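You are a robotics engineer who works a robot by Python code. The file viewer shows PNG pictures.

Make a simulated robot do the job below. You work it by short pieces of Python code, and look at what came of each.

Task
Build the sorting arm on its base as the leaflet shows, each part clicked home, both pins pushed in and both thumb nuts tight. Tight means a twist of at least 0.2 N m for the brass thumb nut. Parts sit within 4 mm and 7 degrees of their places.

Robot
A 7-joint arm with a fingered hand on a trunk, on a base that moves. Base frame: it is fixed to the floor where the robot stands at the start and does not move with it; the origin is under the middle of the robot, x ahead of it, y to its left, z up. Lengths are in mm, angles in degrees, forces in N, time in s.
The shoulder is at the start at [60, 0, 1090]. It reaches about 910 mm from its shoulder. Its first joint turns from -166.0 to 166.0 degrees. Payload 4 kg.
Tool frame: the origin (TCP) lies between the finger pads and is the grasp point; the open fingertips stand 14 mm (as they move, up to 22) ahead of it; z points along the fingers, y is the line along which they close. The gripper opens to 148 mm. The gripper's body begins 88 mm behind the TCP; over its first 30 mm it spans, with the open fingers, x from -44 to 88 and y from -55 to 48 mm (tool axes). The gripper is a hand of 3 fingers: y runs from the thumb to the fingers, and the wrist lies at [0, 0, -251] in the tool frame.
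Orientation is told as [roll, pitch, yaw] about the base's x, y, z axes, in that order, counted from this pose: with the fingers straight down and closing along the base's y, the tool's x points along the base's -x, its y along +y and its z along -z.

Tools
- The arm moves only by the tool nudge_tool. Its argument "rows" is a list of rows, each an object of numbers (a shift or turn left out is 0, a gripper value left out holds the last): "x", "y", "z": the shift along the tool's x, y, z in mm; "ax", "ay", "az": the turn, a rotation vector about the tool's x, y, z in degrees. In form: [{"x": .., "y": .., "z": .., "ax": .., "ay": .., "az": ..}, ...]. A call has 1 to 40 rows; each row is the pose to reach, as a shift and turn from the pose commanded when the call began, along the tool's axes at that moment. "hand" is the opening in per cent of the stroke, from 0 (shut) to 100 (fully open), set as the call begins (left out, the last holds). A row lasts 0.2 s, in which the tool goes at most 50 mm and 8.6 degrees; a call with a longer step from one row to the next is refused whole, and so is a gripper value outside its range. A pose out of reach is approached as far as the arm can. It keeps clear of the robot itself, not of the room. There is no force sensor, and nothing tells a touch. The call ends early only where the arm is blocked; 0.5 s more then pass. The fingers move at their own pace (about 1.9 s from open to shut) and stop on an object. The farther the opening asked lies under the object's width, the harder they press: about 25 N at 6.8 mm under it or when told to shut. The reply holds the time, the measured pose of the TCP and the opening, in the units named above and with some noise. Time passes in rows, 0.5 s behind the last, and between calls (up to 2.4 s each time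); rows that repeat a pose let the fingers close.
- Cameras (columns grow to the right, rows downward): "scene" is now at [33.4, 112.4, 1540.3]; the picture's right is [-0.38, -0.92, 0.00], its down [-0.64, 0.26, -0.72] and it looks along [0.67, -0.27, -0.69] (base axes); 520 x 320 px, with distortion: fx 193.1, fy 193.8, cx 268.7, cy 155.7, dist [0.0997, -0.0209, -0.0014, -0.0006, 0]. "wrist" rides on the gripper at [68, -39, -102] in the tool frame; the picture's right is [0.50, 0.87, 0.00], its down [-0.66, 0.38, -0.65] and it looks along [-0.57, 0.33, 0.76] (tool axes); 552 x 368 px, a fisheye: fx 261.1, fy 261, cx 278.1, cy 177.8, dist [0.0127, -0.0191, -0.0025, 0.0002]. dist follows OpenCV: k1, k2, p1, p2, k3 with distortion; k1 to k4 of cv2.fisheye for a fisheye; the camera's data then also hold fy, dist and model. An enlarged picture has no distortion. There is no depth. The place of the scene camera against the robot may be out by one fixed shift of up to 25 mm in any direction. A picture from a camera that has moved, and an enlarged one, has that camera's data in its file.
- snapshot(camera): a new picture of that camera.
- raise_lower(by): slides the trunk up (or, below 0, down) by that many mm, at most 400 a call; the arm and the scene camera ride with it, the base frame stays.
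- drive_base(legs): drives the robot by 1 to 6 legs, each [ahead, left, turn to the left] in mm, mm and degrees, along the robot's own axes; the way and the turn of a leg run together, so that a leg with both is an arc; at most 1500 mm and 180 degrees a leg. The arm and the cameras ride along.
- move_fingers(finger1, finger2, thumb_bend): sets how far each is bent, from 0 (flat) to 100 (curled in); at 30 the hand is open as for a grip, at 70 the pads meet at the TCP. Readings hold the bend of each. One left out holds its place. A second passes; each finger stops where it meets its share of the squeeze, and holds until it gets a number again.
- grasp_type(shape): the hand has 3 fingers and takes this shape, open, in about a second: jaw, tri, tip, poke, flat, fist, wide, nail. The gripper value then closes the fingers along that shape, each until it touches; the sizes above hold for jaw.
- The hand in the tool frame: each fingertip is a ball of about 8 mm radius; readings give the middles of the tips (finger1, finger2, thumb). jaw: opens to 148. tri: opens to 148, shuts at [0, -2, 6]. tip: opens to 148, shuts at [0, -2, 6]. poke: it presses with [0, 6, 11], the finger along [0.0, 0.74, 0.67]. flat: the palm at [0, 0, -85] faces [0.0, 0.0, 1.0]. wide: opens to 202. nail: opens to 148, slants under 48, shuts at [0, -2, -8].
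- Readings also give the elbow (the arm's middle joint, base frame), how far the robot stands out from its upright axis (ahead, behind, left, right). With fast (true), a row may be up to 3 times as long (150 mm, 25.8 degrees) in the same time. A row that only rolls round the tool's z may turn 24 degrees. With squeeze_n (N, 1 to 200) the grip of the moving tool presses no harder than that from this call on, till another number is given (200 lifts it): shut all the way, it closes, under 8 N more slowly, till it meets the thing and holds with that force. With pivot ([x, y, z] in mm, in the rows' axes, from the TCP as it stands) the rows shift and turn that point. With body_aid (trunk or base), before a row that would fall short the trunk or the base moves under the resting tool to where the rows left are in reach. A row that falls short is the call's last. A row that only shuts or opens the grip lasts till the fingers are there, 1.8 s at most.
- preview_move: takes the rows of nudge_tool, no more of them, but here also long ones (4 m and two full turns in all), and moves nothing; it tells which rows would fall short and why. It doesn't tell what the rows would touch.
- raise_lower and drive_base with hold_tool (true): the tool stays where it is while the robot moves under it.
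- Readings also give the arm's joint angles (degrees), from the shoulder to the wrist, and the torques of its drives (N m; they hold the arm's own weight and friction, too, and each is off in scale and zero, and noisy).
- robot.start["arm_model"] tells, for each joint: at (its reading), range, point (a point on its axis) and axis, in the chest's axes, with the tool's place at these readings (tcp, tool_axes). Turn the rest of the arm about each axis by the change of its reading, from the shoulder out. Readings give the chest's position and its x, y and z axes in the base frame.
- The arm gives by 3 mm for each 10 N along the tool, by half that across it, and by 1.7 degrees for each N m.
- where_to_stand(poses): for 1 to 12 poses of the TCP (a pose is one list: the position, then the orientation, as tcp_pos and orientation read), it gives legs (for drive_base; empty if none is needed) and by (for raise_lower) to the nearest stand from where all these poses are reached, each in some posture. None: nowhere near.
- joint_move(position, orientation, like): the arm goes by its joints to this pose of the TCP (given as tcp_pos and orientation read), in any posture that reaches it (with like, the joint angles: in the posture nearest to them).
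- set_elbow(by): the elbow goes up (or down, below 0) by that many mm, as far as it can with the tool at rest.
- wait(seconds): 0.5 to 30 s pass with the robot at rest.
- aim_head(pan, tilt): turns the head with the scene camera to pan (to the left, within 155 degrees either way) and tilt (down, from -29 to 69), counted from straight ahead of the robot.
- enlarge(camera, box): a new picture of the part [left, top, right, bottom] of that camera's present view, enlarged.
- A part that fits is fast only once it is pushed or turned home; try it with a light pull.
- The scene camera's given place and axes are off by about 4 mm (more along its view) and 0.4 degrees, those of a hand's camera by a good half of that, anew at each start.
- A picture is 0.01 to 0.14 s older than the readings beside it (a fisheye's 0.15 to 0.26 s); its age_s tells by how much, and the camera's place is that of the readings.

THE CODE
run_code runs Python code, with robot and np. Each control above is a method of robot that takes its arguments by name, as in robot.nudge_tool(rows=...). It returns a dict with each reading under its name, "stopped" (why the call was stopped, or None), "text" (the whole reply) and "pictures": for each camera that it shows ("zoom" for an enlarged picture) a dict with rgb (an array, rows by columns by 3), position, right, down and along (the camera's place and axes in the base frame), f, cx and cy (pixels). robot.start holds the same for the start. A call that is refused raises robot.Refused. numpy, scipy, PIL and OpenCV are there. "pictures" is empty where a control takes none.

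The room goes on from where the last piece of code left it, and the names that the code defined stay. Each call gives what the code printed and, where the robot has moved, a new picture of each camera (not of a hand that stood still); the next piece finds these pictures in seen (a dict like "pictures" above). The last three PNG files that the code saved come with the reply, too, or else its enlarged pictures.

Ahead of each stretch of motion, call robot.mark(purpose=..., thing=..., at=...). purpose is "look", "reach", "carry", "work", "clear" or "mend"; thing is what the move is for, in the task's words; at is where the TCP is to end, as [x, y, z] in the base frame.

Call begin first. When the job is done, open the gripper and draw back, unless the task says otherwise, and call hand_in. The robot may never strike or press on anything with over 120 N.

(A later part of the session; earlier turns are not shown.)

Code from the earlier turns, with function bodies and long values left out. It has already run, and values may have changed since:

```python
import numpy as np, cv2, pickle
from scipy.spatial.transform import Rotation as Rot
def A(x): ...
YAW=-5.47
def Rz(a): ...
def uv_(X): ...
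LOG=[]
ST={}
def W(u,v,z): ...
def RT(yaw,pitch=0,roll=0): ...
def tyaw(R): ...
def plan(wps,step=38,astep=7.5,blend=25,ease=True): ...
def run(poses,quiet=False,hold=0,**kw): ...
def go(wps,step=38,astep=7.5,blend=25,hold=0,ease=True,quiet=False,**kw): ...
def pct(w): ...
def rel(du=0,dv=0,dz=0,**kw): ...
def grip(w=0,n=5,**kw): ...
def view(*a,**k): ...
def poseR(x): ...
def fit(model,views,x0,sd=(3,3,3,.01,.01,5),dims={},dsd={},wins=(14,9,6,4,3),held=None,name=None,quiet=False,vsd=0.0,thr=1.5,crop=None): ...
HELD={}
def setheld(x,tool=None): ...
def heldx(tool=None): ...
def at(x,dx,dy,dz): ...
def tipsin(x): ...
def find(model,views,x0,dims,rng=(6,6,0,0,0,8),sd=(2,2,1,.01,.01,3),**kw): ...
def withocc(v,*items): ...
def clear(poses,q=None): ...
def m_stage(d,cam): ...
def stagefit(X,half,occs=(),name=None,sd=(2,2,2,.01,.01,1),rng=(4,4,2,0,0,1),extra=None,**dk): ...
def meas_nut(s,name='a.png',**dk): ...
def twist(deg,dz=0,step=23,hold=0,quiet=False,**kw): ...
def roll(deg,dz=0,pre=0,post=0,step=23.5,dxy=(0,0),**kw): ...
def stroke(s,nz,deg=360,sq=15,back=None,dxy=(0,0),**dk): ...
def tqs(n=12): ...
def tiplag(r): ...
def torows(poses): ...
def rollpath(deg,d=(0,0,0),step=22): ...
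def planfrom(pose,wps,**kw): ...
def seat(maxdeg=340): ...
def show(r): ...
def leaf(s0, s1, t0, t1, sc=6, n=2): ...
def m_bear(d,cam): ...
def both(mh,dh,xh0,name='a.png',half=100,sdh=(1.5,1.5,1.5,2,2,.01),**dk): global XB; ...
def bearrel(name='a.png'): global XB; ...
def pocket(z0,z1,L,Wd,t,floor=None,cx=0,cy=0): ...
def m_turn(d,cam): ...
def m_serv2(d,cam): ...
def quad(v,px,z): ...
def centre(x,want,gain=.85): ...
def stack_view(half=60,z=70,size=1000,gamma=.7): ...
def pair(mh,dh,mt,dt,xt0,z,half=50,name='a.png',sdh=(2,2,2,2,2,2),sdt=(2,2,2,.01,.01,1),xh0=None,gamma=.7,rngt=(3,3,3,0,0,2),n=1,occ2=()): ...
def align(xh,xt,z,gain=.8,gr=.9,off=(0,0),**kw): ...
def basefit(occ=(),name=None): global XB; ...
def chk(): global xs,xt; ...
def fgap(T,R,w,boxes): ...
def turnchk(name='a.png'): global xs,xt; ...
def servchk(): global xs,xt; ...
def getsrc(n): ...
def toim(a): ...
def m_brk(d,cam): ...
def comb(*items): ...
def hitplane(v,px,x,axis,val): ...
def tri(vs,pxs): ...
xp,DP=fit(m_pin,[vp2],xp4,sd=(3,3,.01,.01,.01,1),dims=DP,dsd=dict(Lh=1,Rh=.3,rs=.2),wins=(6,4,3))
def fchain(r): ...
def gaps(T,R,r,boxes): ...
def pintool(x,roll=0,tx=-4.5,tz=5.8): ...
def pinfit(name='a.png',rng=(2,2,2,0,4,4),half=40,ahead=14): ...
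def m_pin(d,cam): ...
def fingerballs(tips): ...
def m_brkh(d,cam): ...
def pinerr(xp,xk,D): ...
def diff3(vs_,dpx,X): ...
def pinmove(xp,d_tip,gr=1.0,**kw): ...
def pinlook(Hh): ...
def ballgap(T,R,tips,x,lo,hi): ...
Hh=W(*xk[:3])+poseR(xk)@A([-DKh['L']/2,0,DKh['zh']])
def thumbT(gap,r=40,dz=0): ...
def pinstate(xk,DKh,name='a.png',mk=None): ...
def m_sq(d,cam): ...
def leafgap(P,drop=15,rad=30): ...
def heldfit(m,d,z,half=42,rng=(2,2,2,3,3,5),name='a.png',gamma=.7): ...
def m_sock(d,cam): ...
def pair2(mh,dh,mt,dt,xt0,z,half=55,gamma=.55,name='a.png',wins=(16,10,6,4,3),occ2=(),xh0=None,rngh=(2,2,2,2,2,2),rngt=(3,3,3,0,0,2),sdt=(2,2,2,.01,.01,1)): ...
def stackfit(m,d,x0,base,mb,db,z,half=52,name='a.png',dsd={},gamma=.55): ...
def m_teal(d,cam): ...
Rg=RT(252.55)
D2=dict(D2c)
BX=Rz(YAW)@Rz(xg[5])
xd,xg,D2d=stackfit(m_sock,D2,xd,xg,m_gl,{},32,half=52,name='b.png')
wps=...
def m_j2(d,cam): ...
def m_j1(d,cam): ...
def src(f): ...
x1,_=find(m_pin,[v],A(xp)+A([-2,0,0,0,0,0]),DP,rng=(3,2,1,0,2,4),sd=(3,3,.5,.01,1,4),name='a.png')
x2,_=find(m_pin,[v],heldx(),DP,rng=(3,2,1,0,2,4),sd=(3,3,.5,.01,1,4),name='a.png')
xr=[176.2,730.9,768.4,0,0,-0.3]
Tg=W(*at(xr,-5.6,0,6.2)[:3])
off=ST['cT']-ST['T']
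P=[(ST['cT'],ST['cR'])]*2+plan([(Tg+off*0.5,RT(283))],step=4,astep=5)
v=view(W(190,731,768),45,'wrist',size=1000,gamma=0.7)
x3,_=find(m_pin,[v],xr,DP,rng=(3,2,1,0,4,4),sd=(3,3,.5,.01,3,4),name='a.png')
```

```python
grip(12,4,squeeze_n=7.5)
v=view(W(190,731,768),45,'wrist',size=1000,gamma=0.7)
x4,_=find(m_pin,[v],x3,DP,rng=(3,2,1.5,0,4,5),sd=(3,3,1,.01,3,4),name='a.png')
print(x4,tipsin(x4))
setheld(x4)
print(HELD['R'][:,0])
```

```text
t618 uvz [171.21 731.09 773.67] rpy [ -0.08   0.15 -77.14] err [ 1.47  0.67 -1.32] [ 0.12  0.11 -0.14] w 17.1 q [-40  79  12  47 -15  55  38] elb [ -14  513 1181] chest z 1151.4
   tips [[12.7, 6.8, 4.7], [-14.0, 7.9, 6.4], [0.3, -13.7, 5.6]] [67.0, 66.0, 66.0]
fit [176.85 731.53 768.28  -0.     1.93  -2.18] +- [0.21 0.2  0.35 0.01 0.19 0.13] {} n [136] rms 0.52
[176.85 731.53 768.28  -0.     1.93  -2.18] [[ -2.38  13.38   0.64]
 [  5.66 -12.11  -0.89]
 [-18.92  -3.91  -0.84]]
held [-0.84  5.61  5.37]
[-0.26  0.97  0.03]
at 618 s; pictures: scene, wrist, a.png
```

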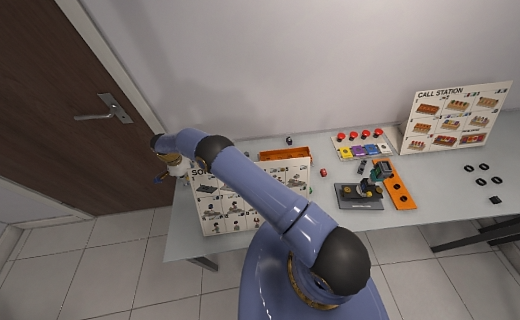

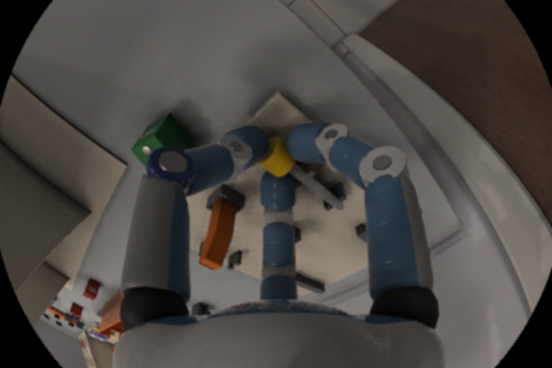

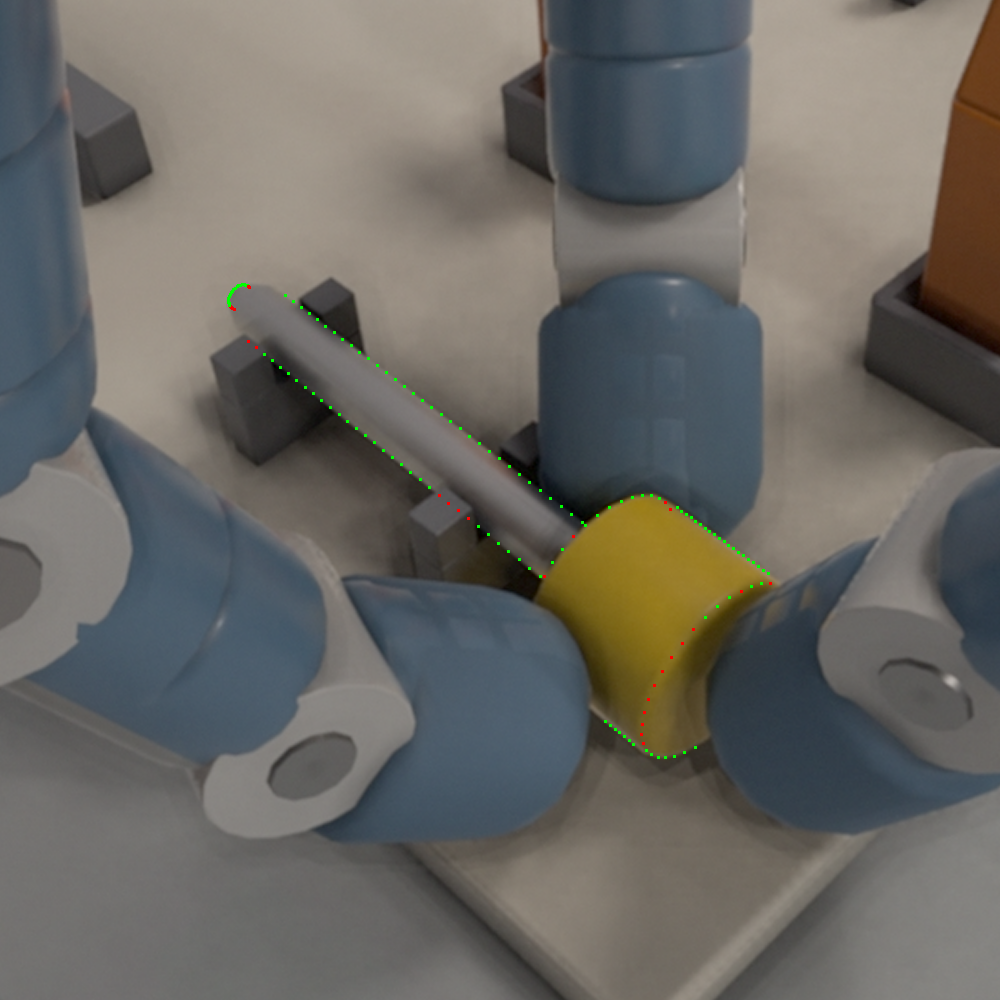

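```python
print(xd,D2); print(BX, Hh)
BX=Rz(YAW)@Rz(xd[5]) if False else poseR(A(xd))
print(BX)
Hh2=W(*at(xd,-24.9,0,12.6)[:3]); print(uv_(Hh2))
xg_=at(xd,-24.9-12-54.1,0,12.6); xg_[3]=0;xg_[4]=0
# keep the hand's roll about the pin as it is
def tool_for_pin(x):
    a_t=HELD['R'][:,0]; a_w=poseR(A(x))[:,0]
    R=RT(278); a0=R@a_t
    rv=np.cross(a0,a_w); M=Rot.from_rotvec(rv/np.linalg.norm(rv)*np.arcsin(np.linalg.norm(rv))).as_matrix()
    R=M@R
    return W(*x[:3])-R@HELD['t'],R
Tg,Rg=tool_for_pin(xg_); print(uv_(Tg),Rg[:,2],tyaw(Rg))
wps=[(W(169,733,850),RT(283)),(W(150,600,1040),RT(282)),(W(110,430,1072),RT(281)),(W(20,170,1074),RT(280)),(W(-100,50,1010),Rg),(Tg+BX@A([-6,18,0]),Rg),(Tg,Rg)]
P=plan(wps,step=40,blend=30)
print(len(P)); print(clear(P)); print(leafgap(P))
```

```text
[-14.86 -12.39 962.77   0.09   0.39  -9.2 ] {'L': np.float64(49.79920556729371), 'W': np.float64(27.87028706205504), 'H': np.float64(35.87760984608836), 'tp': np.float64(5.38351100274226), 'tl': 3.8, 'tr': np.float64(2.0602895640412315), 'SL': np.float64(39.96844332276021), 'SW': np.float64(26.3502071251651), 'hs': np.float64(12.136056316270302), 'zh': 13.37, 'rh': 3.42, 'ts': np.float64(1.781452581823719)}
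[[ 0.97  0.24  0.  ]
 [-0.24  0.97  0.  ]
 [ 0.    0.    1.  ]] [ 374.18 -613.33  851.9 ]
[[ 0.97  0.25  0.01]
 [-0.25  0.97 -0.  ]
 [-0.01  0.    1.  ]]
[-39.44  -8.41 975.37]
Traceback (most recent call last):
  File "code342", line 5, in <module>
    xg_=at(xd,-24.9-12-54.1,0,12.6); xg_[3]=0;xg_[4]=0
                                     ~~~^^^
IndexError: index 3 is out of bounds for axis 0 with size 3
at 618 s; pictures: none, as the robot has not moved
```

```python
BX=poseR(A([0,0,0,0,0,-9.0]))
xg_=np.r_[at(xd,-24.9-12-54.1,0,12.2)[:3],0,0,-9.0]
def tool_for_pin(x):
    a_t=HELD['R'][:,0]; a_w=poseR(A(x))[:,0]
    R=RT(278); a0=R@a_t
    rv=np.cross(a0,a_w); M=Rot.from_rotvec(rv/np.linalg.norm(rv)*np.arcsin(np.linalg.norm(rv))).as_matrix()
    R=M@R
    return W(*x[:3])-R@HELD['t'],R
Tg,Rg=tool_for_pin(xg_); print(uv_(Tg),Rg[:,2],tyaw(Rg))
wps=[(W(169,733,850),RT(283)),(W(150,600,1040),RT(282)),(W(110,430,1072),RT(281)),(W(20,170,1074),RT(280)),(W(-100,50,1010),Rg),(Tg+BX@A([-6,18,0]),Rg),(Tg,Rg)]
P=plan(wps,step=40,blend=30)
print(len(P)); print(clear(P)); print(leafgap(P))
for p in P: print(np.round(uv_(p[0])))
```

```text
[-110.51    2.44  980.17] [ 0.03 -0.01 -1.  ] [  1.74  -0.5  -83.96]
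27
gaps {'fore': 41, 'upper': 140, 'hand': 49, 'fing': 25, 'cam': 80} q end [ 40.  13. -24. 132.  12.  35. -79.]
[ 40.35  13.12 -23.58 132.46  11.7   34.98 -79.07]
17
[170. 731. 791.]
[169. 732. 822.]
[168. 725. 859.]
[165. 704. 892.]
[162. 681. 924.]
[158. 658. 957.]
[155. 636. 989.]
[ 152.  613. 1021.]
[ 146.  584. 1042.]
[ 137.  546. 1050.]
[ 128.  508. 1057.]
[ 120.  471. 1064.]
[ 110.  433. 1070.]
[  98.  395. 1072.]
[  85.  358. 1073.]
[  72.  321. 1073.]
[  59.  283. 1073.]
[  46.  246. 1073.]
[  33.  208. 1074.]
[  18.  173. 1072.]
[  -5.  145. 1060.]
[ -32.  118. 1047.]
[ -58.   92. 1033.]
[ -84.   66. 1019.]
[-104.   40.  999.]
[-110.   16.  984.]
[-111.    2.  980.]
at 618 s; pictures: none, as the robot has not moved
```

```python
robot.mark(purpose='carry',thing='second pin',at=Tg.tolist())
r=rel(du=-1,dv=1.5,dz=48,step=22)
w=ST['r']['grip_width']; print('w',w)
if w>14.5:
    wps=[(W(168,730,860),RT(283)),(W(158,610,1060),RT(282)),(W(110,430,1075),RT(281)),(W(20,170,1074),RT(280)),(W(-100,50,1010),Rg),(Tg+BX@A([-6,18,0]),Rg),(Tg,Rg)]
    go(wps,step=42,blend=30,hold=1)
    x0=heldx()
    vw=view(W(*at(x0,25,0,0)[:3]),48,size=1000,gamma=.55,n=1)
    xq,_=find(m_pin,[vw],x0,DP,rng=(2,2,2,0,4,4),sd=(4,4,4,.01,5,5),name='a.png')
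    print(xq,ST['r']['fingertips']); setheld(xq); print(HELD['R'][:,0])
    s2=view(Hh2+BX@A([-8,0,0]),24,cam='scene',size=900,gamma=.5,n=3,name='b.png')
```

```text
t619 uvz [170.04 732.72 821.4 ] rpy [  0.01   0.09 -77.14] err [ 1.31  0.8  -1.59] [ 0.09  0.01 -0.14] w 17.1 q [-40  73  13  51 -14  57  38] elb [ -17  511 1220] chest z 1151.4
w 17.1
t624 uvz [-107.86    4.4   978.93] rpy [  1.8   -0.54 -83.97] err [ 2.66  1.96 -1.24] [-0.04 -0.06 -0.  ] w 16.0 q [ 40  13 -24 132  12  35 -79] elb [-195  207 1472] chest z 1151.9
fit [-101.7     2.24  973.77   -0.26   -3.04  -13.36] +- [0.26 0.3  0.47 0.01 0.71 0.34] {} n [121] rms 0.79
[-101.7     2.24  973.77   -0.26   -3.04  -13.36] [[12.0, 6.5, 5.6], [-14.0, 7.9, 6.4], [0.3, -13.7, 5.6]]
held [-2.75  5.73  5.37]
[-0.33  0.94 -0.02]
at 624 s; pictures: scene, wrist, a.png, b.png
```

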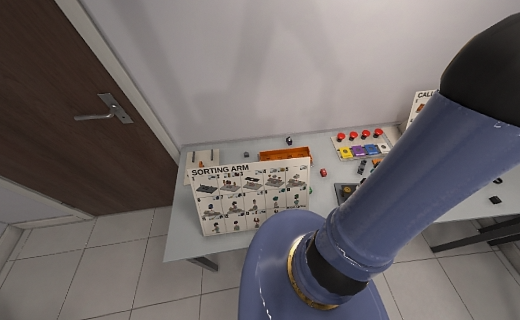

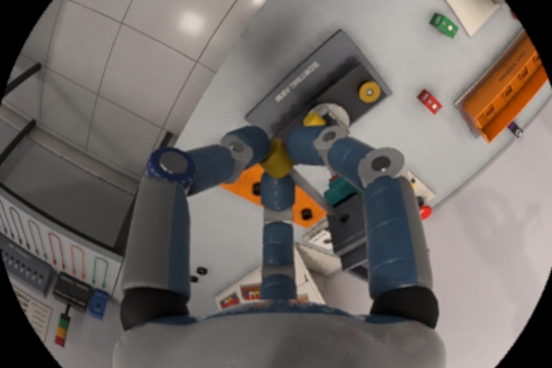

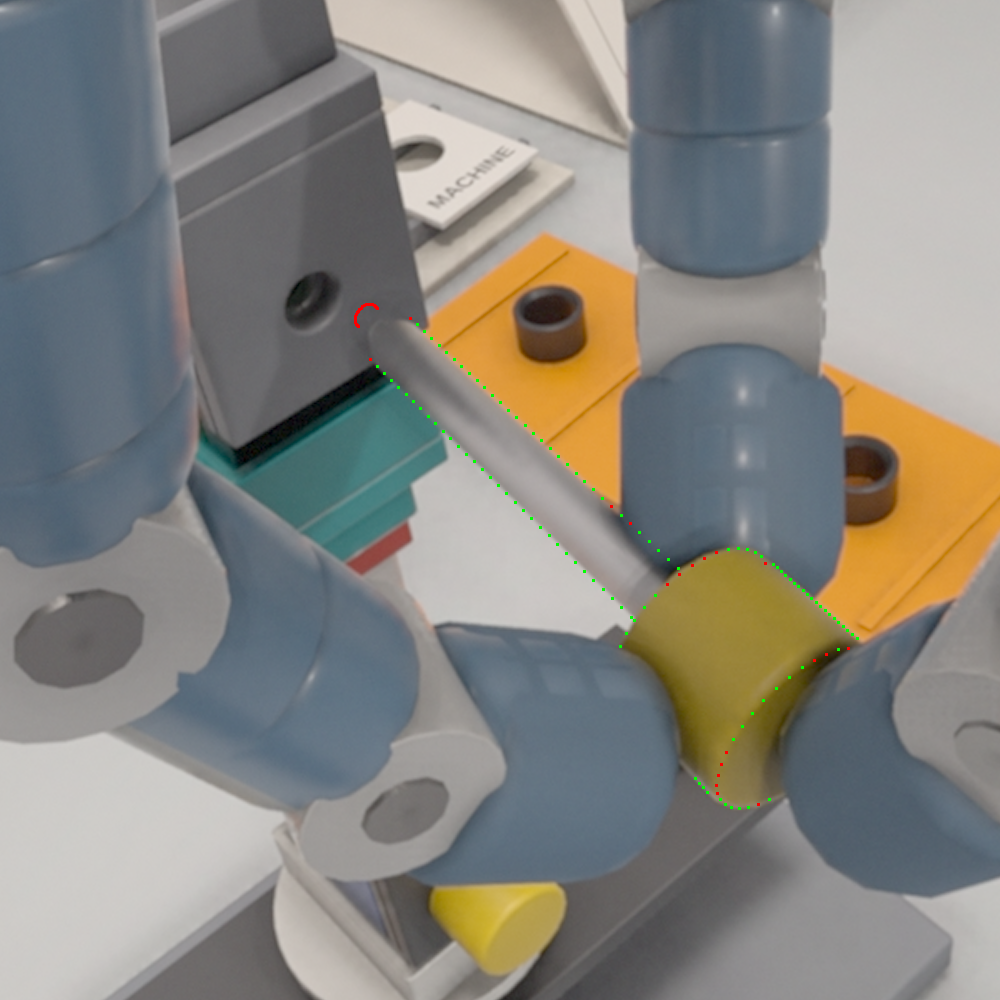

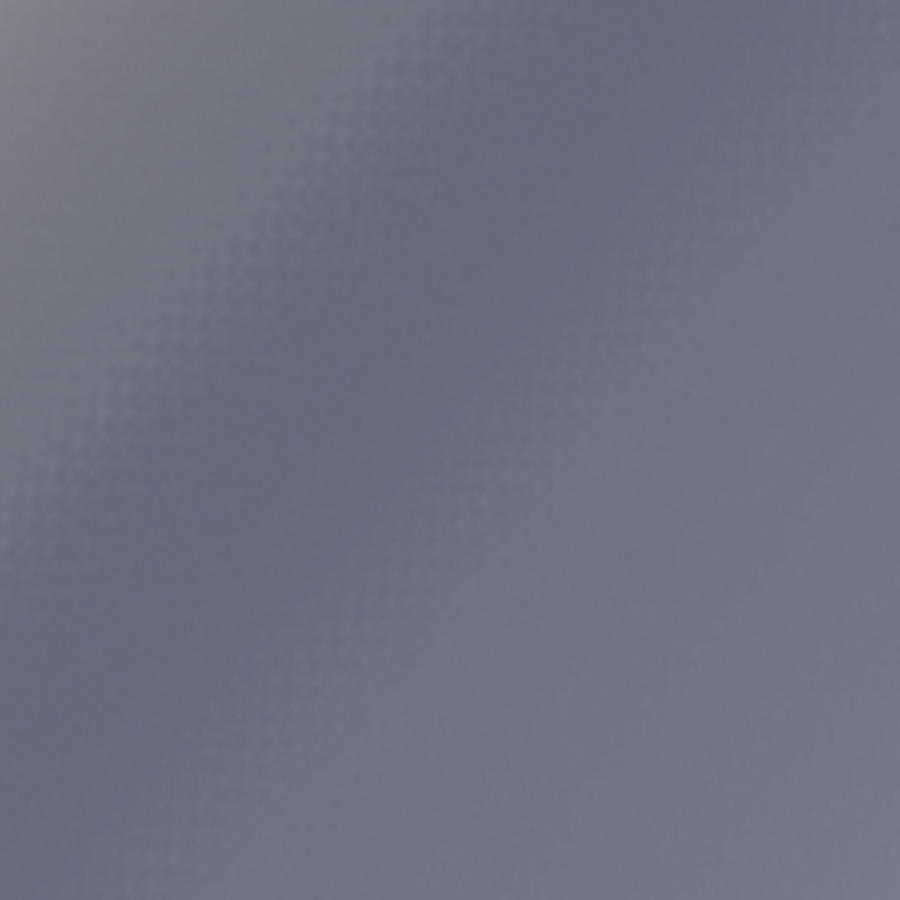

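```python
xd2,_=find(m_brkh,[withocc(vw,(m_pin,DP,xq))] if False else [vw],A(xd),D2,rng=(3,3,3,0,0,2),sd=(3,3,3,.01,.01,1),name='b.png')
print(xd2); pinerr(xq,xd2,D2)
w2=view(Hh2+BX@A([-6,0,0]),14,size=900,gamma=.45,n=2,name='a.png')
print(ST['r']['fingertips'])
```

```text
fit [-14.19 -15.13 960.04   0.09   0.39  -8.95] +- [0.72 0.6  0.61 0.01 0.01 0.79] {} n [52] rms 0.85
[-14.19 -15.13 960.04   0.09   0.39  -8.95]
tip-hole [-10.51  -0.62   2.97] head-hole [-64.35   3.55  -0.26] yaw,elev [-4.43  3.42]
[[12.0, 6.5, 5.6], [-14.0, 7.9, 6.4], [0.3, -13.7, 5.6]]
at 624 s; pictures: b.png, a.png
```

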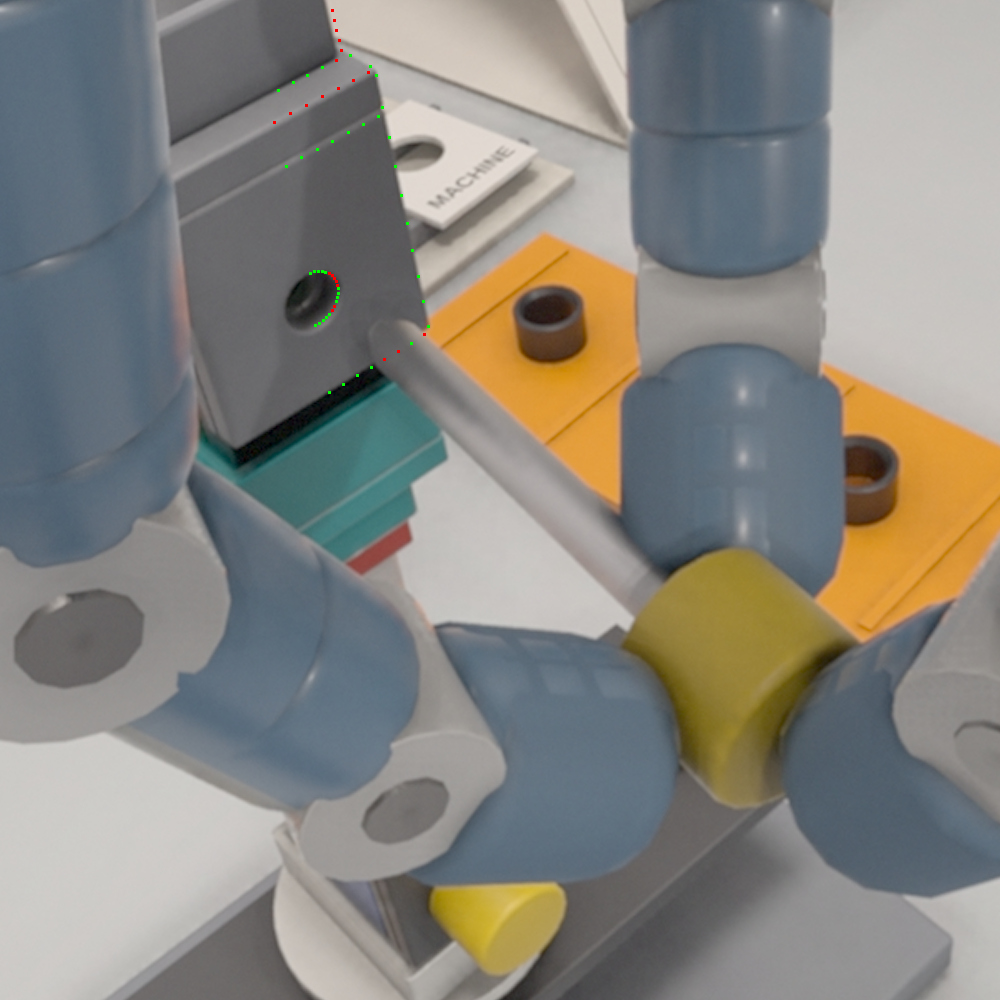

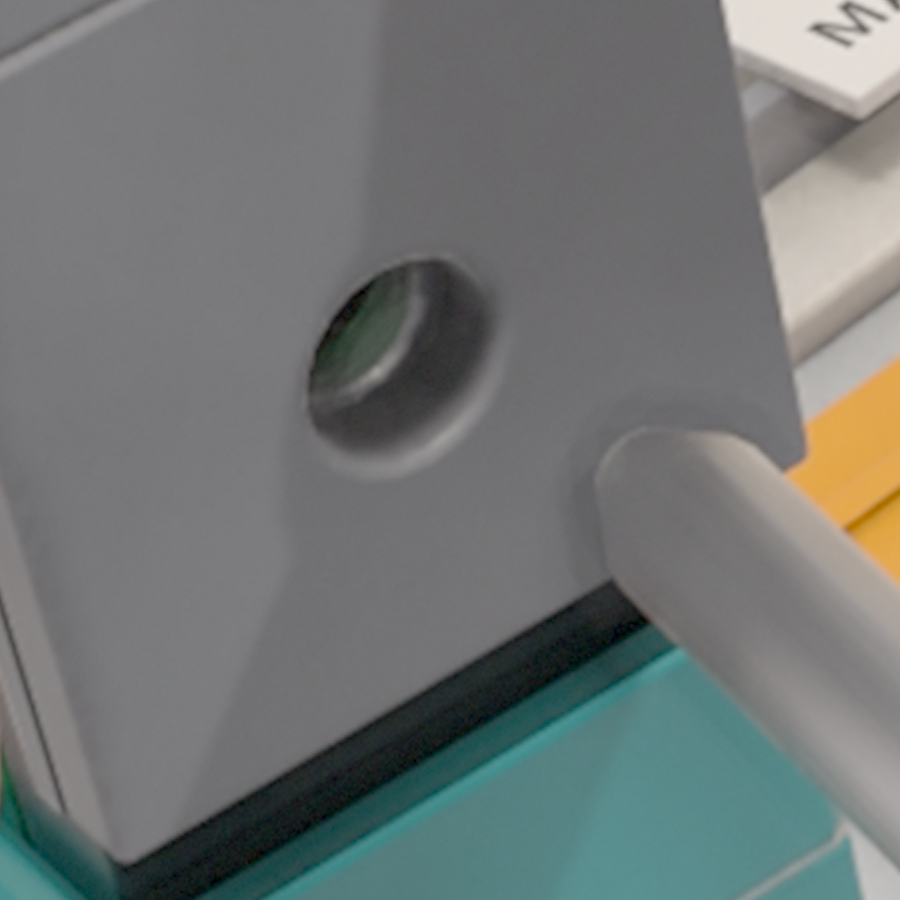

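```python
import copy
print(type(vw), list(vw.keys()))
for p in (-1,1,3,5):
    x0=A(xq).copy(); x0[4]=p
    x,_=fit(m_pin,[vw,w2],x0,sd=(3,3,3,.01,5,5),dims=DP,wins=(20,12,8,5,4),quiet=False,name='a.png' if p==3 else None)
    pinerr(x,xd2,D2)
```

```text
<class 'dict'> ['position', 'right', 'down', 'along', 'cam', 'f', 'cx', 'cy', 'Rv', 'rgb', 'zf', 'tool', 'tips']
fit [-101.84    2.09  973.48   -0.26   -0.46  -14.44] +- [0.23 0.27 0.41 0.01 0.22 0.13] {} n [137, 33] rms 0.78
tip-hole [-10.61  -1.8    0.3 ] head-hole [-64.46   3.38  -0.56] yaw,elev [-5.49  0.91]
fit [-101.84    2.06  973.42   -0.26   -0.2   -14.57] +- [0.24 0.28 0.42 0.01 0.22 0.13] {} n [138, 28] rms 0.83
tip-hole [-10.62  -1.95   0.01] head-hole [-64.46   3.35  -0.61] yaw,elev [-5.62  0.66]
fit [-101.88    2.12  973.53   -0.26   -0.12  -14.6 ] +- [0.24 0.28 0.43 0.01 0.23 0.13] {} n [139, 28] rms 0.81
tip-hole [-10.66  -1.92   0.05] head-hole [-64.5   3.4  -0.5] yaw,elev [-5.65  0.58]
fit [-101.87    2.12  973.52   -0.26   -0.12  -14.61] +- [0.24 0.28 0.43 0.01 0.23 0.13] {} n [139, 28] rms 0.81
tip-hole [-10.65  -1.93   0.04] head-hole [-64.49   3.4   -0.51] yaw,elev [-5.66  0.58]
at 624 s; pictures: a.png
```

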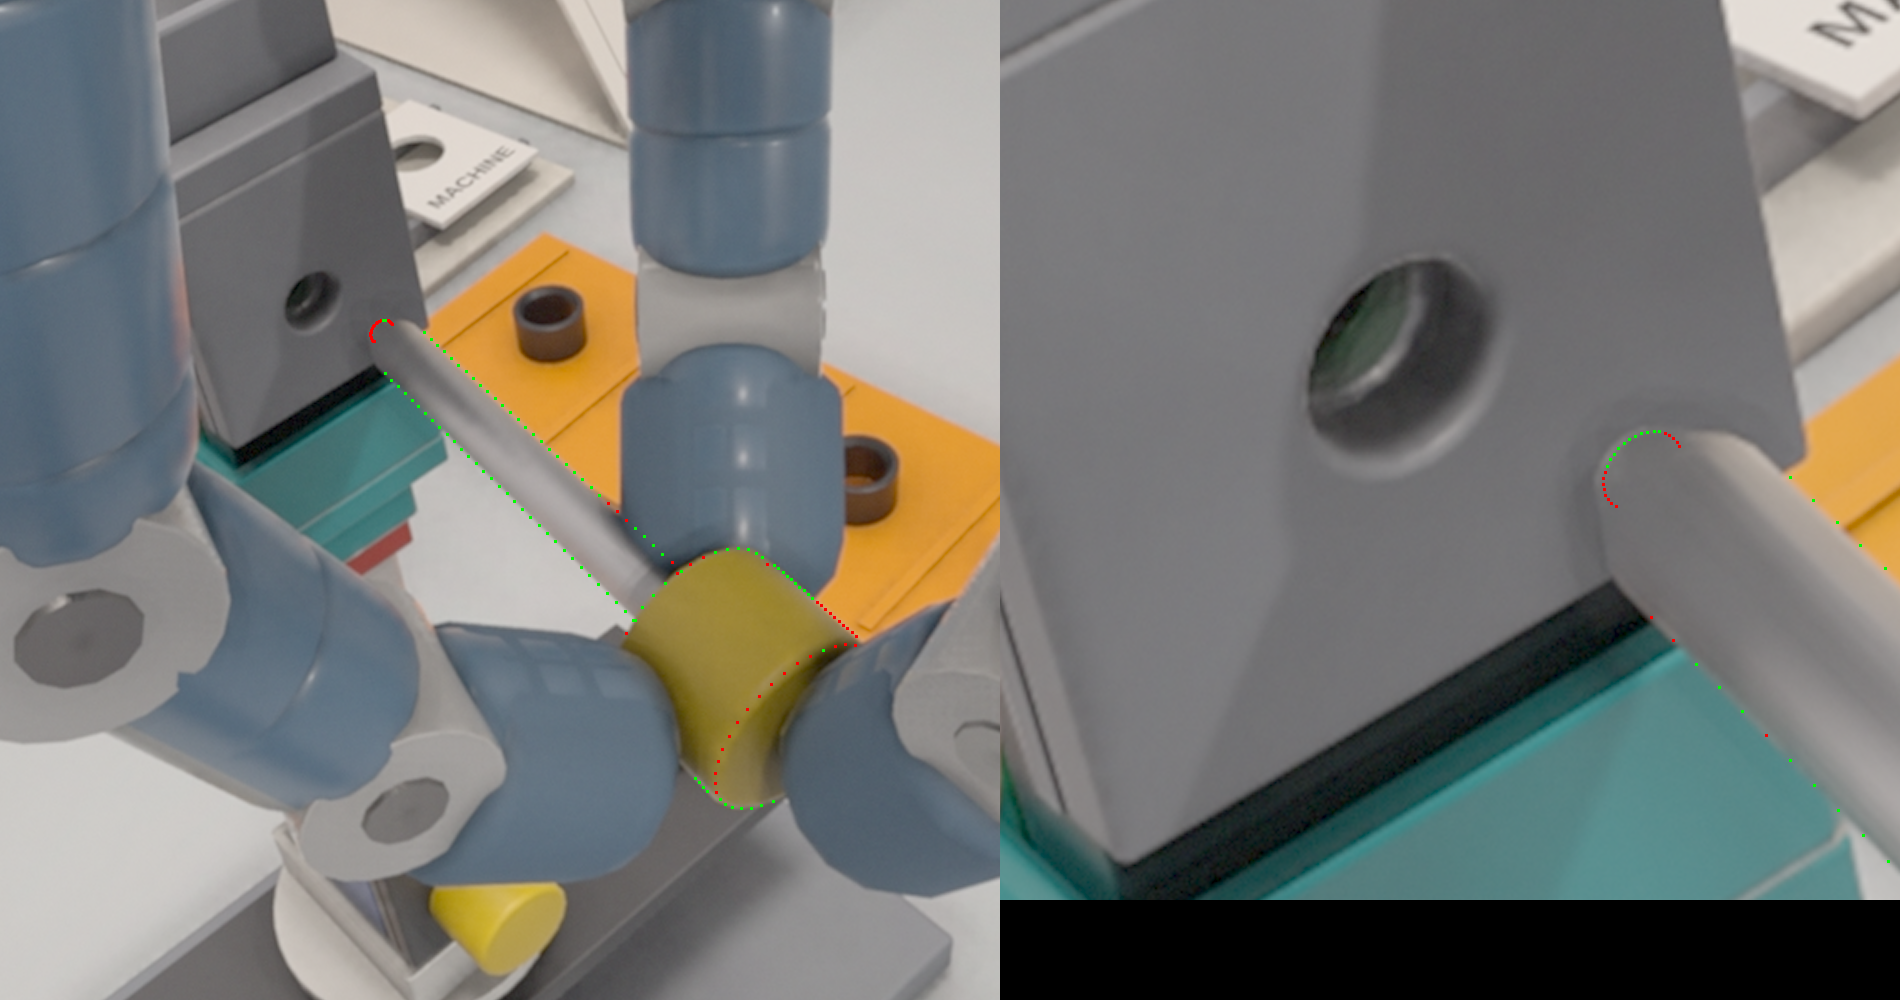

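```python
xq2=x.copy()
w2b=dict(w2); w2b['tips']=None
try:
    xd3,_=fit(m_brkh,[vw,w2b],xd2,sd=(3,3,3,.01,.01,1),dims=D2,wins=(20,12,8,5,4),name='a.png')
except Exception as e:
    print('err',e); w2b.pop('tips'); w2b.pop('tool')
    xd3,_=fit(m_brkh,[vw,w2b],xd2,sd=(3,3,3,.01,.01,1),dims=D2,wins=(20,12,8,5,4),name='a.png')
pinerr(xq2,xd3,D2)
for px in [(125,865),(805,458),(400,362)]:
    print(px,hitplane(w2,px,xd3,0,-24.9),hitplane(w2,px,A(xd),0,-24.9))
print(uv_(A(vw['position'])))
```

```text
fit [-15.22 -14.82 960.98   0.09   0.39 -10.32] +- [0.2  0.2  0.19 0.01 0.01 0.29] {} n [55, 61] rms 0.95
tip-hole [-9.52 -2.91 -0.9 ] head-hole [-63.46   1.13  -1.45] yaw,elev [-4.28  0.58]
(125, 865) [-24.9   14.16   0.31] [-24.9   12.3   -1.19]
(805, 458) [-24.9  -13.67   1.27] [-24.9  -15.77  -0.72]
(400, 362) [-24.9    0.1   13.28] [-24.9   -1.85  11.54]
[-157.24   68.42 1079.  ]
at 624 s; pictures: a.png
```

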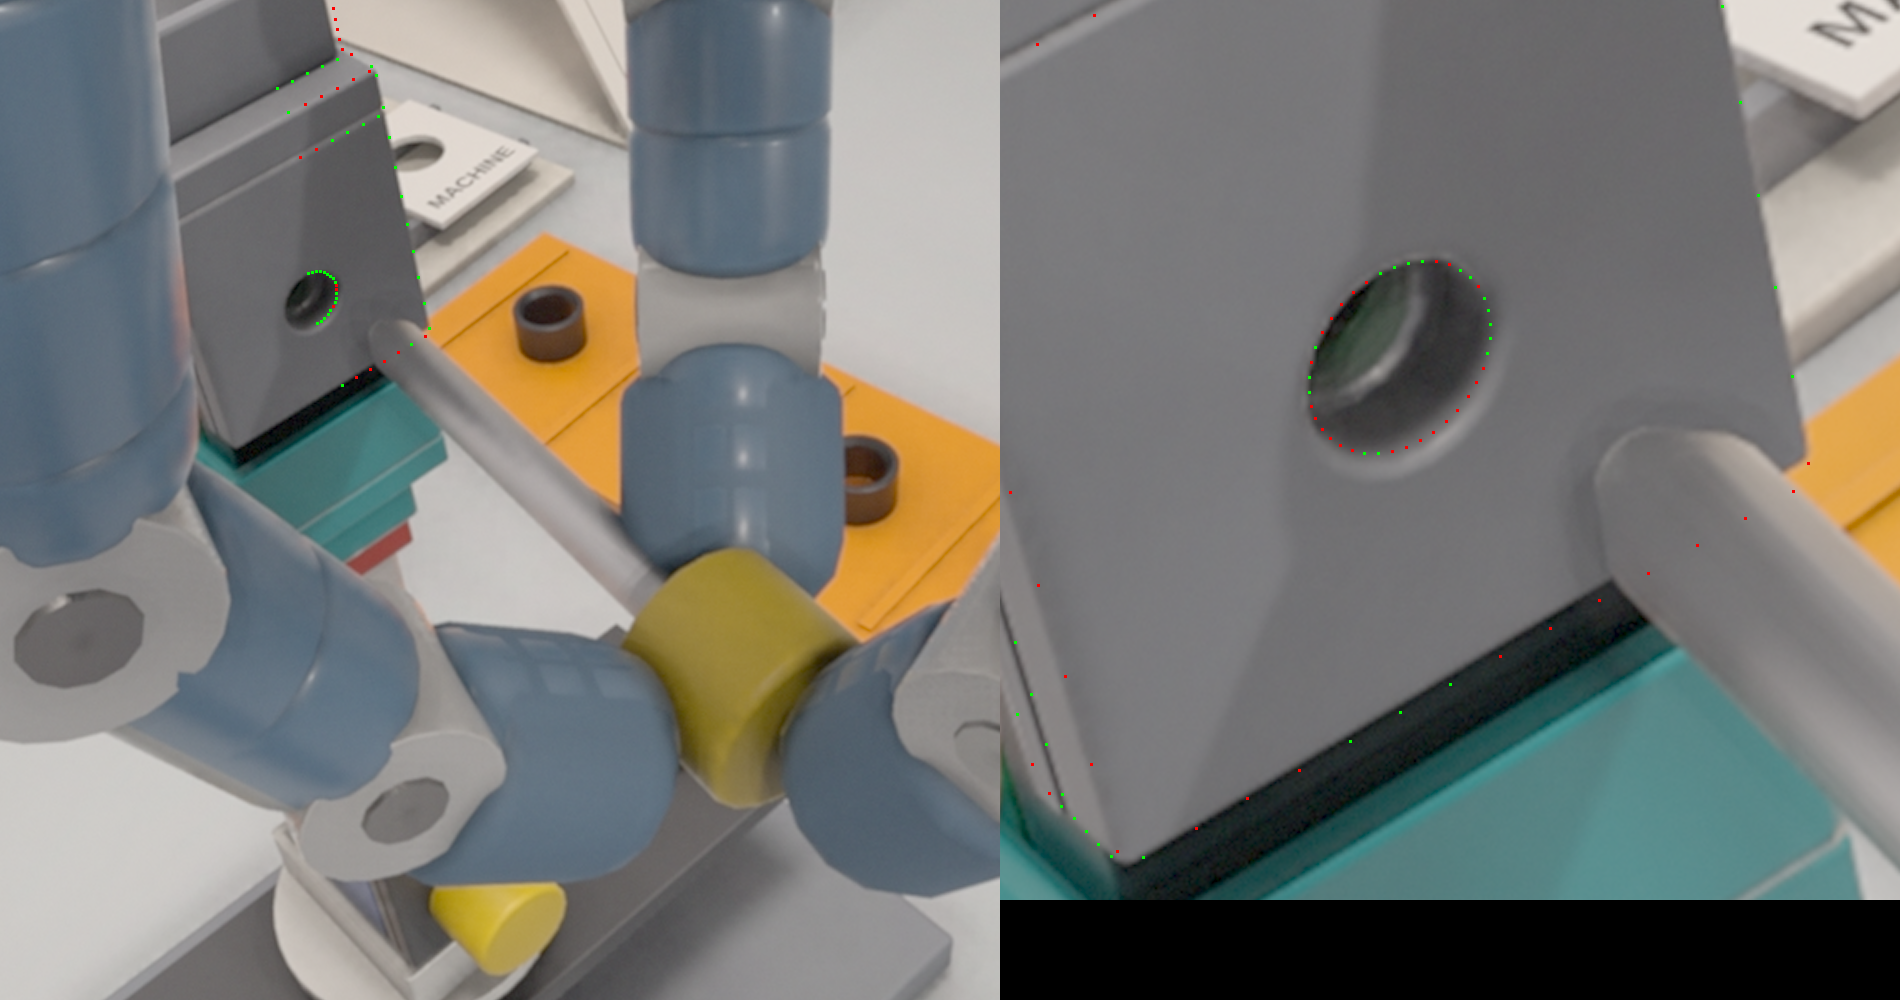

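```python
robot.mark(purpose='carry',thing='second pin',at=(ST['T']+BX@A([30,-3,1])).tolist())
pinmove(xq2,A([6.0,2.5,0.8]),gr=1.0,step=4,astep=3,hold=2)
def look2(xk0,name='a.png'):
    x0=heldx()
    vw=view(W(*at(x0,25,0,0)[:3]),48,size=1000,gamma=.55,n=1)
    Hc=W(*at(xk0,-24.9,0,13.37)[:3])
    w2=view(Hc+BX@A([-3,0,0]),15,size=900,gamma=.45,n=2)
    w2b=dict(w2); w2b['tips']=None
    x,_=fit(m_pin,[vw,w2b],x0,sd=(2,2,2,.01,3,3),dims=DP,wins=(14,10,8,5,4),name='b.png')
    xk_,_=fit(m_brkh,[withocc(vw,(m_pin,DP,x)) if False else vw,w2b],xk0,sd=(2,2,2,.01,.01,.3),dims=D2,wins=(20,12,8,5,4),name=name)
    pinerr(x,xk_,D2); print(ST['r']['fingertips'],ST['r']['joint torques'])
    return x,xk_,vw,w2b
xk0=A([-15.0,-14.6,961.0,0,0,-9.0])
xq3,xd4,vw,w2b=look2(xk0)
```

```text
held [-2.85  5.55  5.61]
t626 uvz [-103.     -0.63  979.8 ] rpy [  1.89  -0.55 -78.62] err [ 2.46  1.17 -1.35] [-0.04 -0.33 -0.25] w 16.4 q [ 41  14 -22 131  12  36 -84] elb [-190  205 1470] chest z 1151.9
fit [-97.16  -2.02 974.45  -0.23  -0.34  -8.61] +- [0.25 0.23 0.39 0.01 0.19 0.12] {} n [143, 45] rms 0.73
fit [-13.41 -13.68 960.05   0.    -0.    -9.13] +- [0.2  0.14 0.18 0.01 0.01 0.22] {} n [84, 52] rms 0.98
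tip-hole [-5.54 -1.28  1.38] head-hole [-59.64  -1.78   1.03] yaw,elev [0.52 0.38]
[[12.0, 6.5, 5.6], [-14.0, 7.9, 6.4], [0.3, -13.7, 5.6]] [-0.47, -10.09, -0.25, -4.02, 0.05, -0.06, 0.03]
at 626 s; pictures: scene, wrist, b.png, a.png
```

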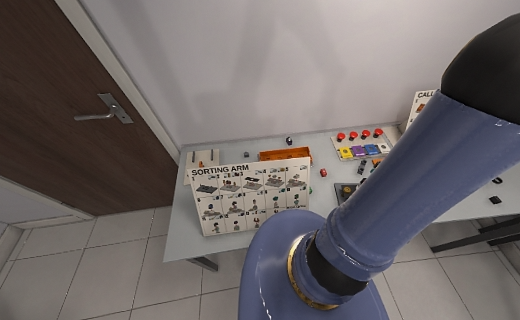

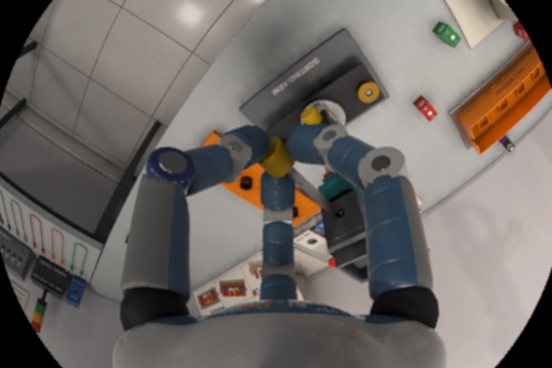

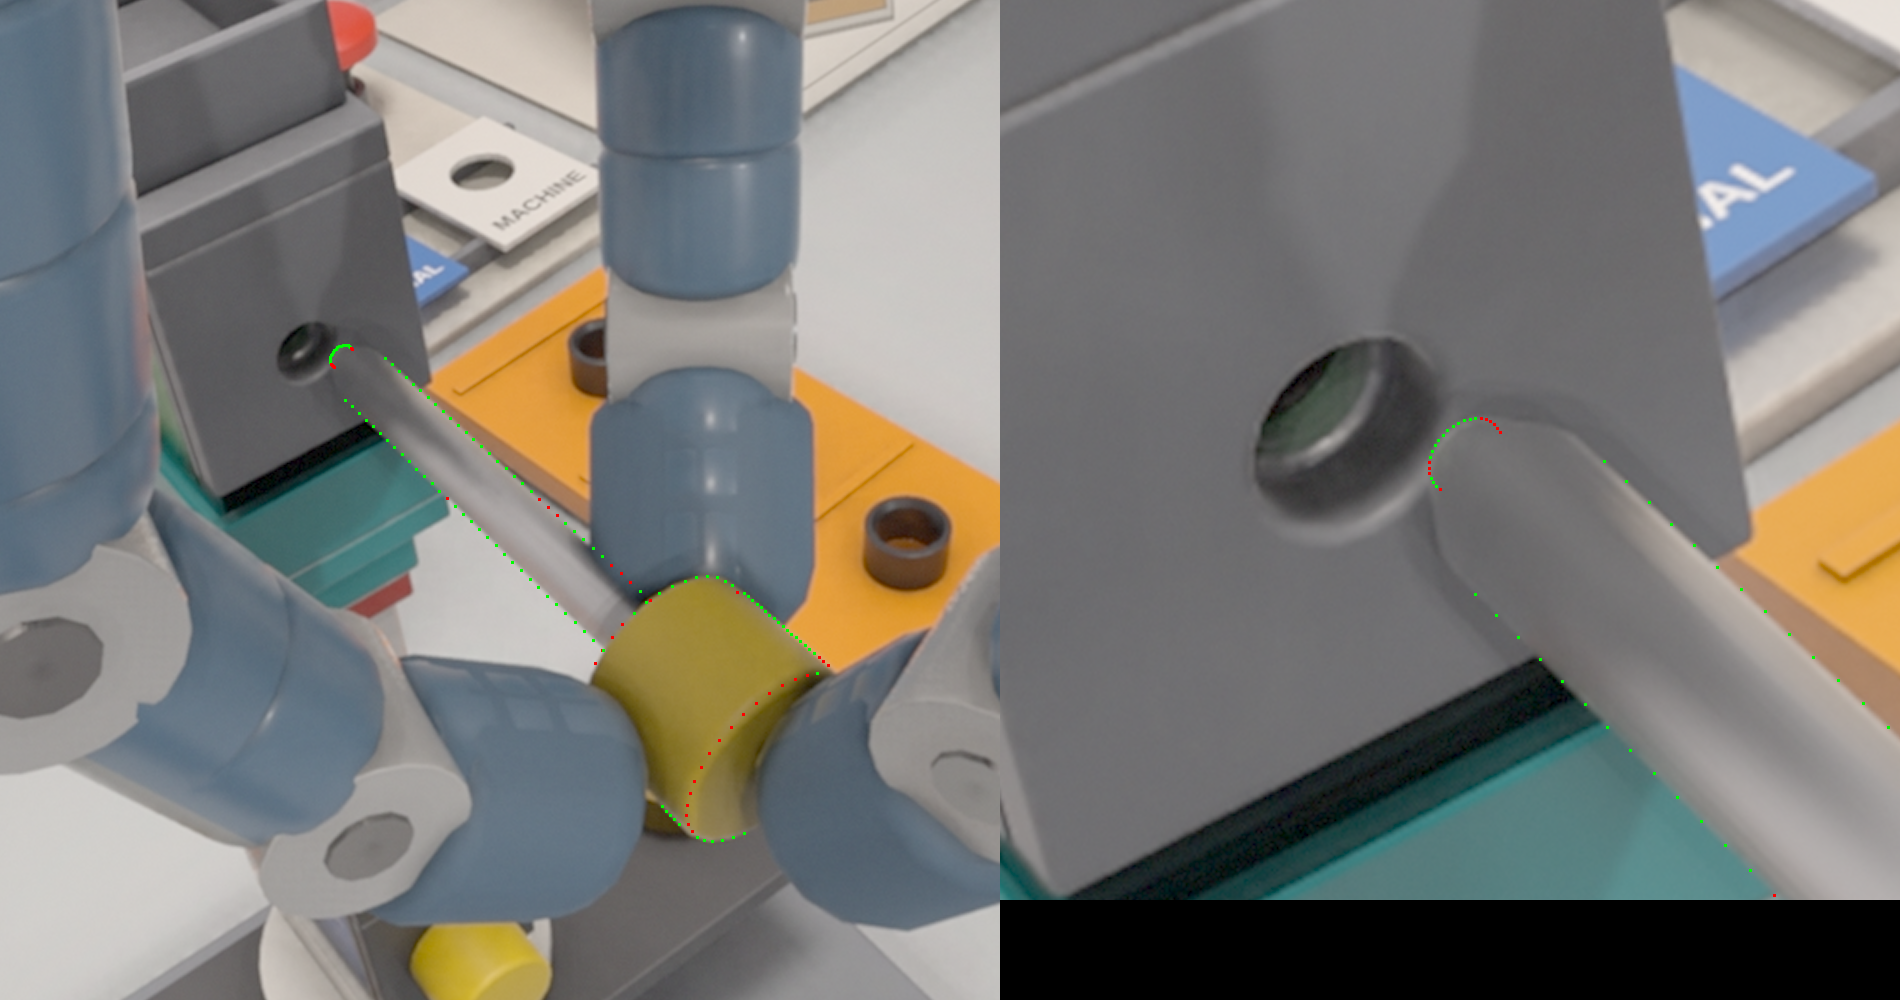

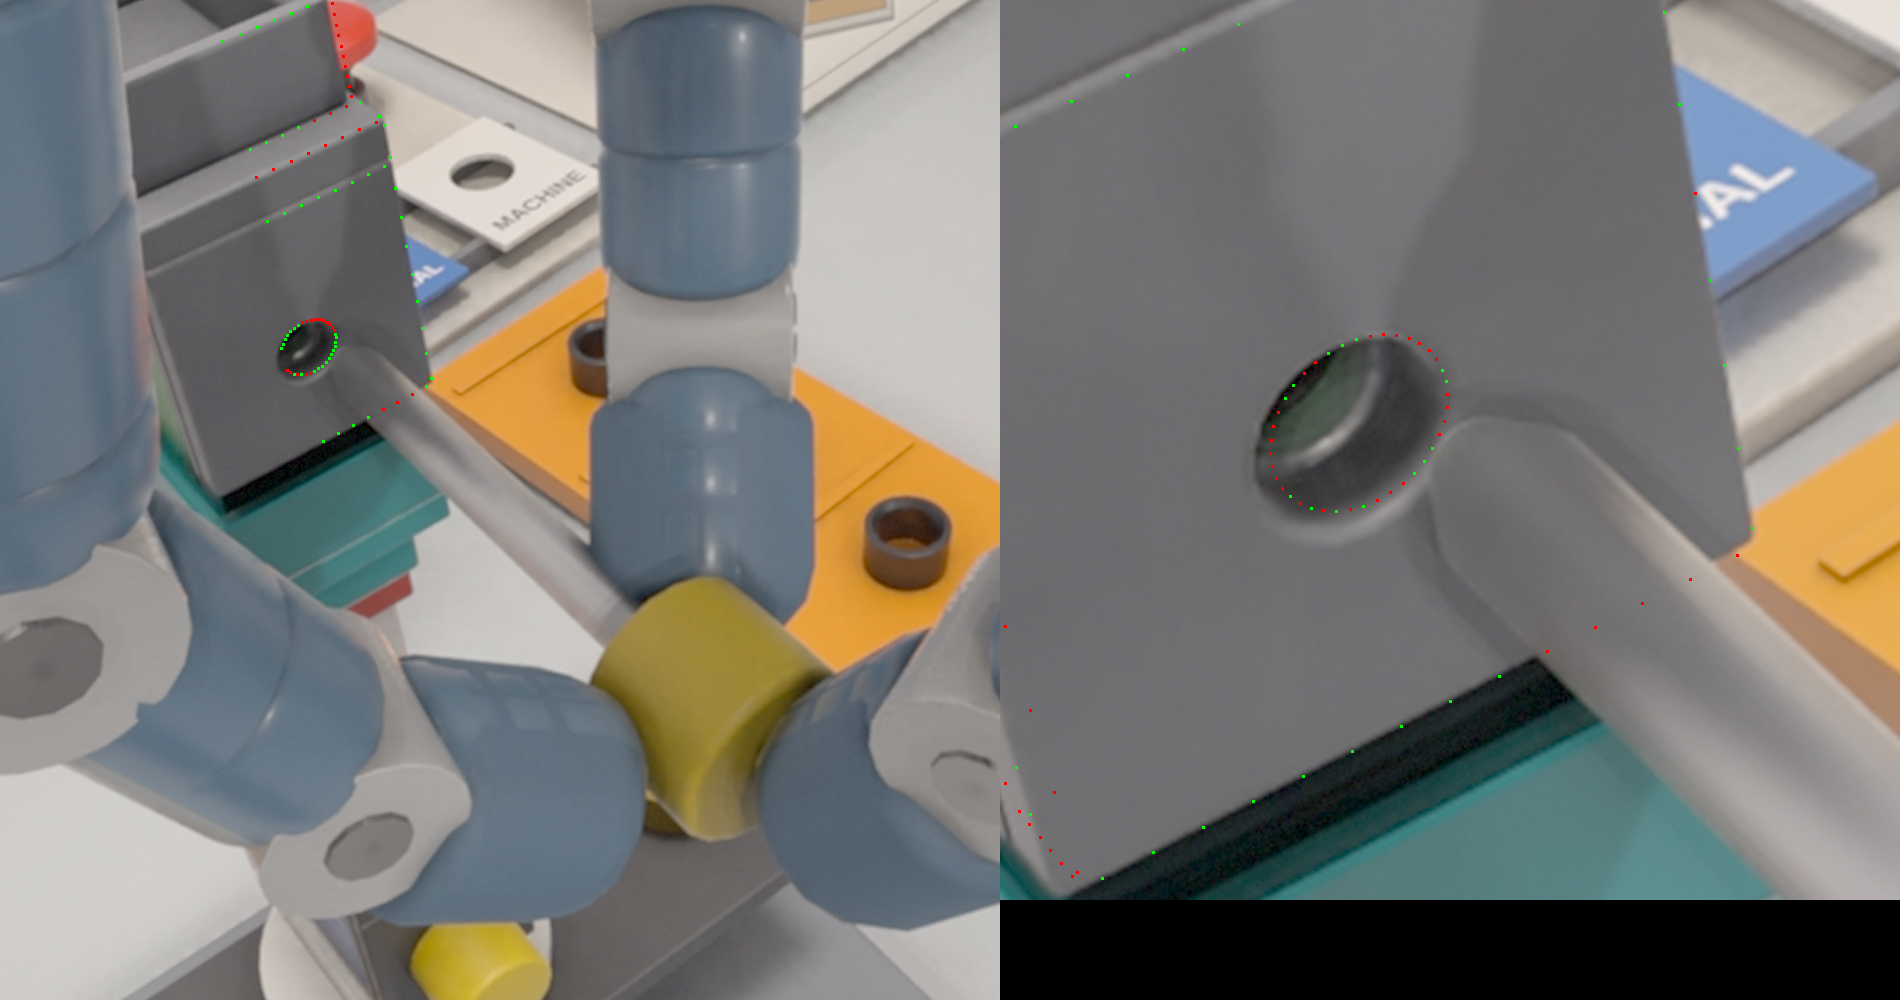

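```python
setheld(xq3)
go([(ST['cT']+BX@A([3.5,1.9,-1.0]),ST['cR'])],step=3,hold=2)
xq4,xd5,vw,w2b=look2(A([-14.5,-13.6,960.6,0,0,-9.0]))
import os; os.remove('b.png')
```

```text
held [-2.46  5.27  5.55]
t627 uvz [-100.63   -0.2   980.49] rpy [  1.76  -0.71 -78.61] err [1.07 0.27 0.34] [-0.22 -0.23 -0.25] w 17.4 q [ 41  14 -22 131  12  35 -83] elb [-191  204 1470] chest z 1151.9
fit [-94.89  -1.69 975.13  -0.41  -0.05  -8.45] +- [0.24 0.23 0.38 0.01 0.19 0.12] {} n [144, 48] rms 0.87
fit [-14.97 -13.45 961.48  -0.    -0.    -8.89] +- [0.21 0.13 0.18 0.01 0.01 0.21] {} n [90, 50] rms 0.96
tip-hole [-1.78 -0.31  0.38] head-hole [-55.88  -0.72   0.28] yaw,elev [0.44 0.11]
[[14.0, 6.6, 4.4], [-13.1, 6.3, 4.4], [0.4, -15.0, 5.6]] [0.02, -10.16, -0.16, -4.12, 0.05, -0.09, -0.03]
at 627 s; pictures: scene, wrist, a.png
```

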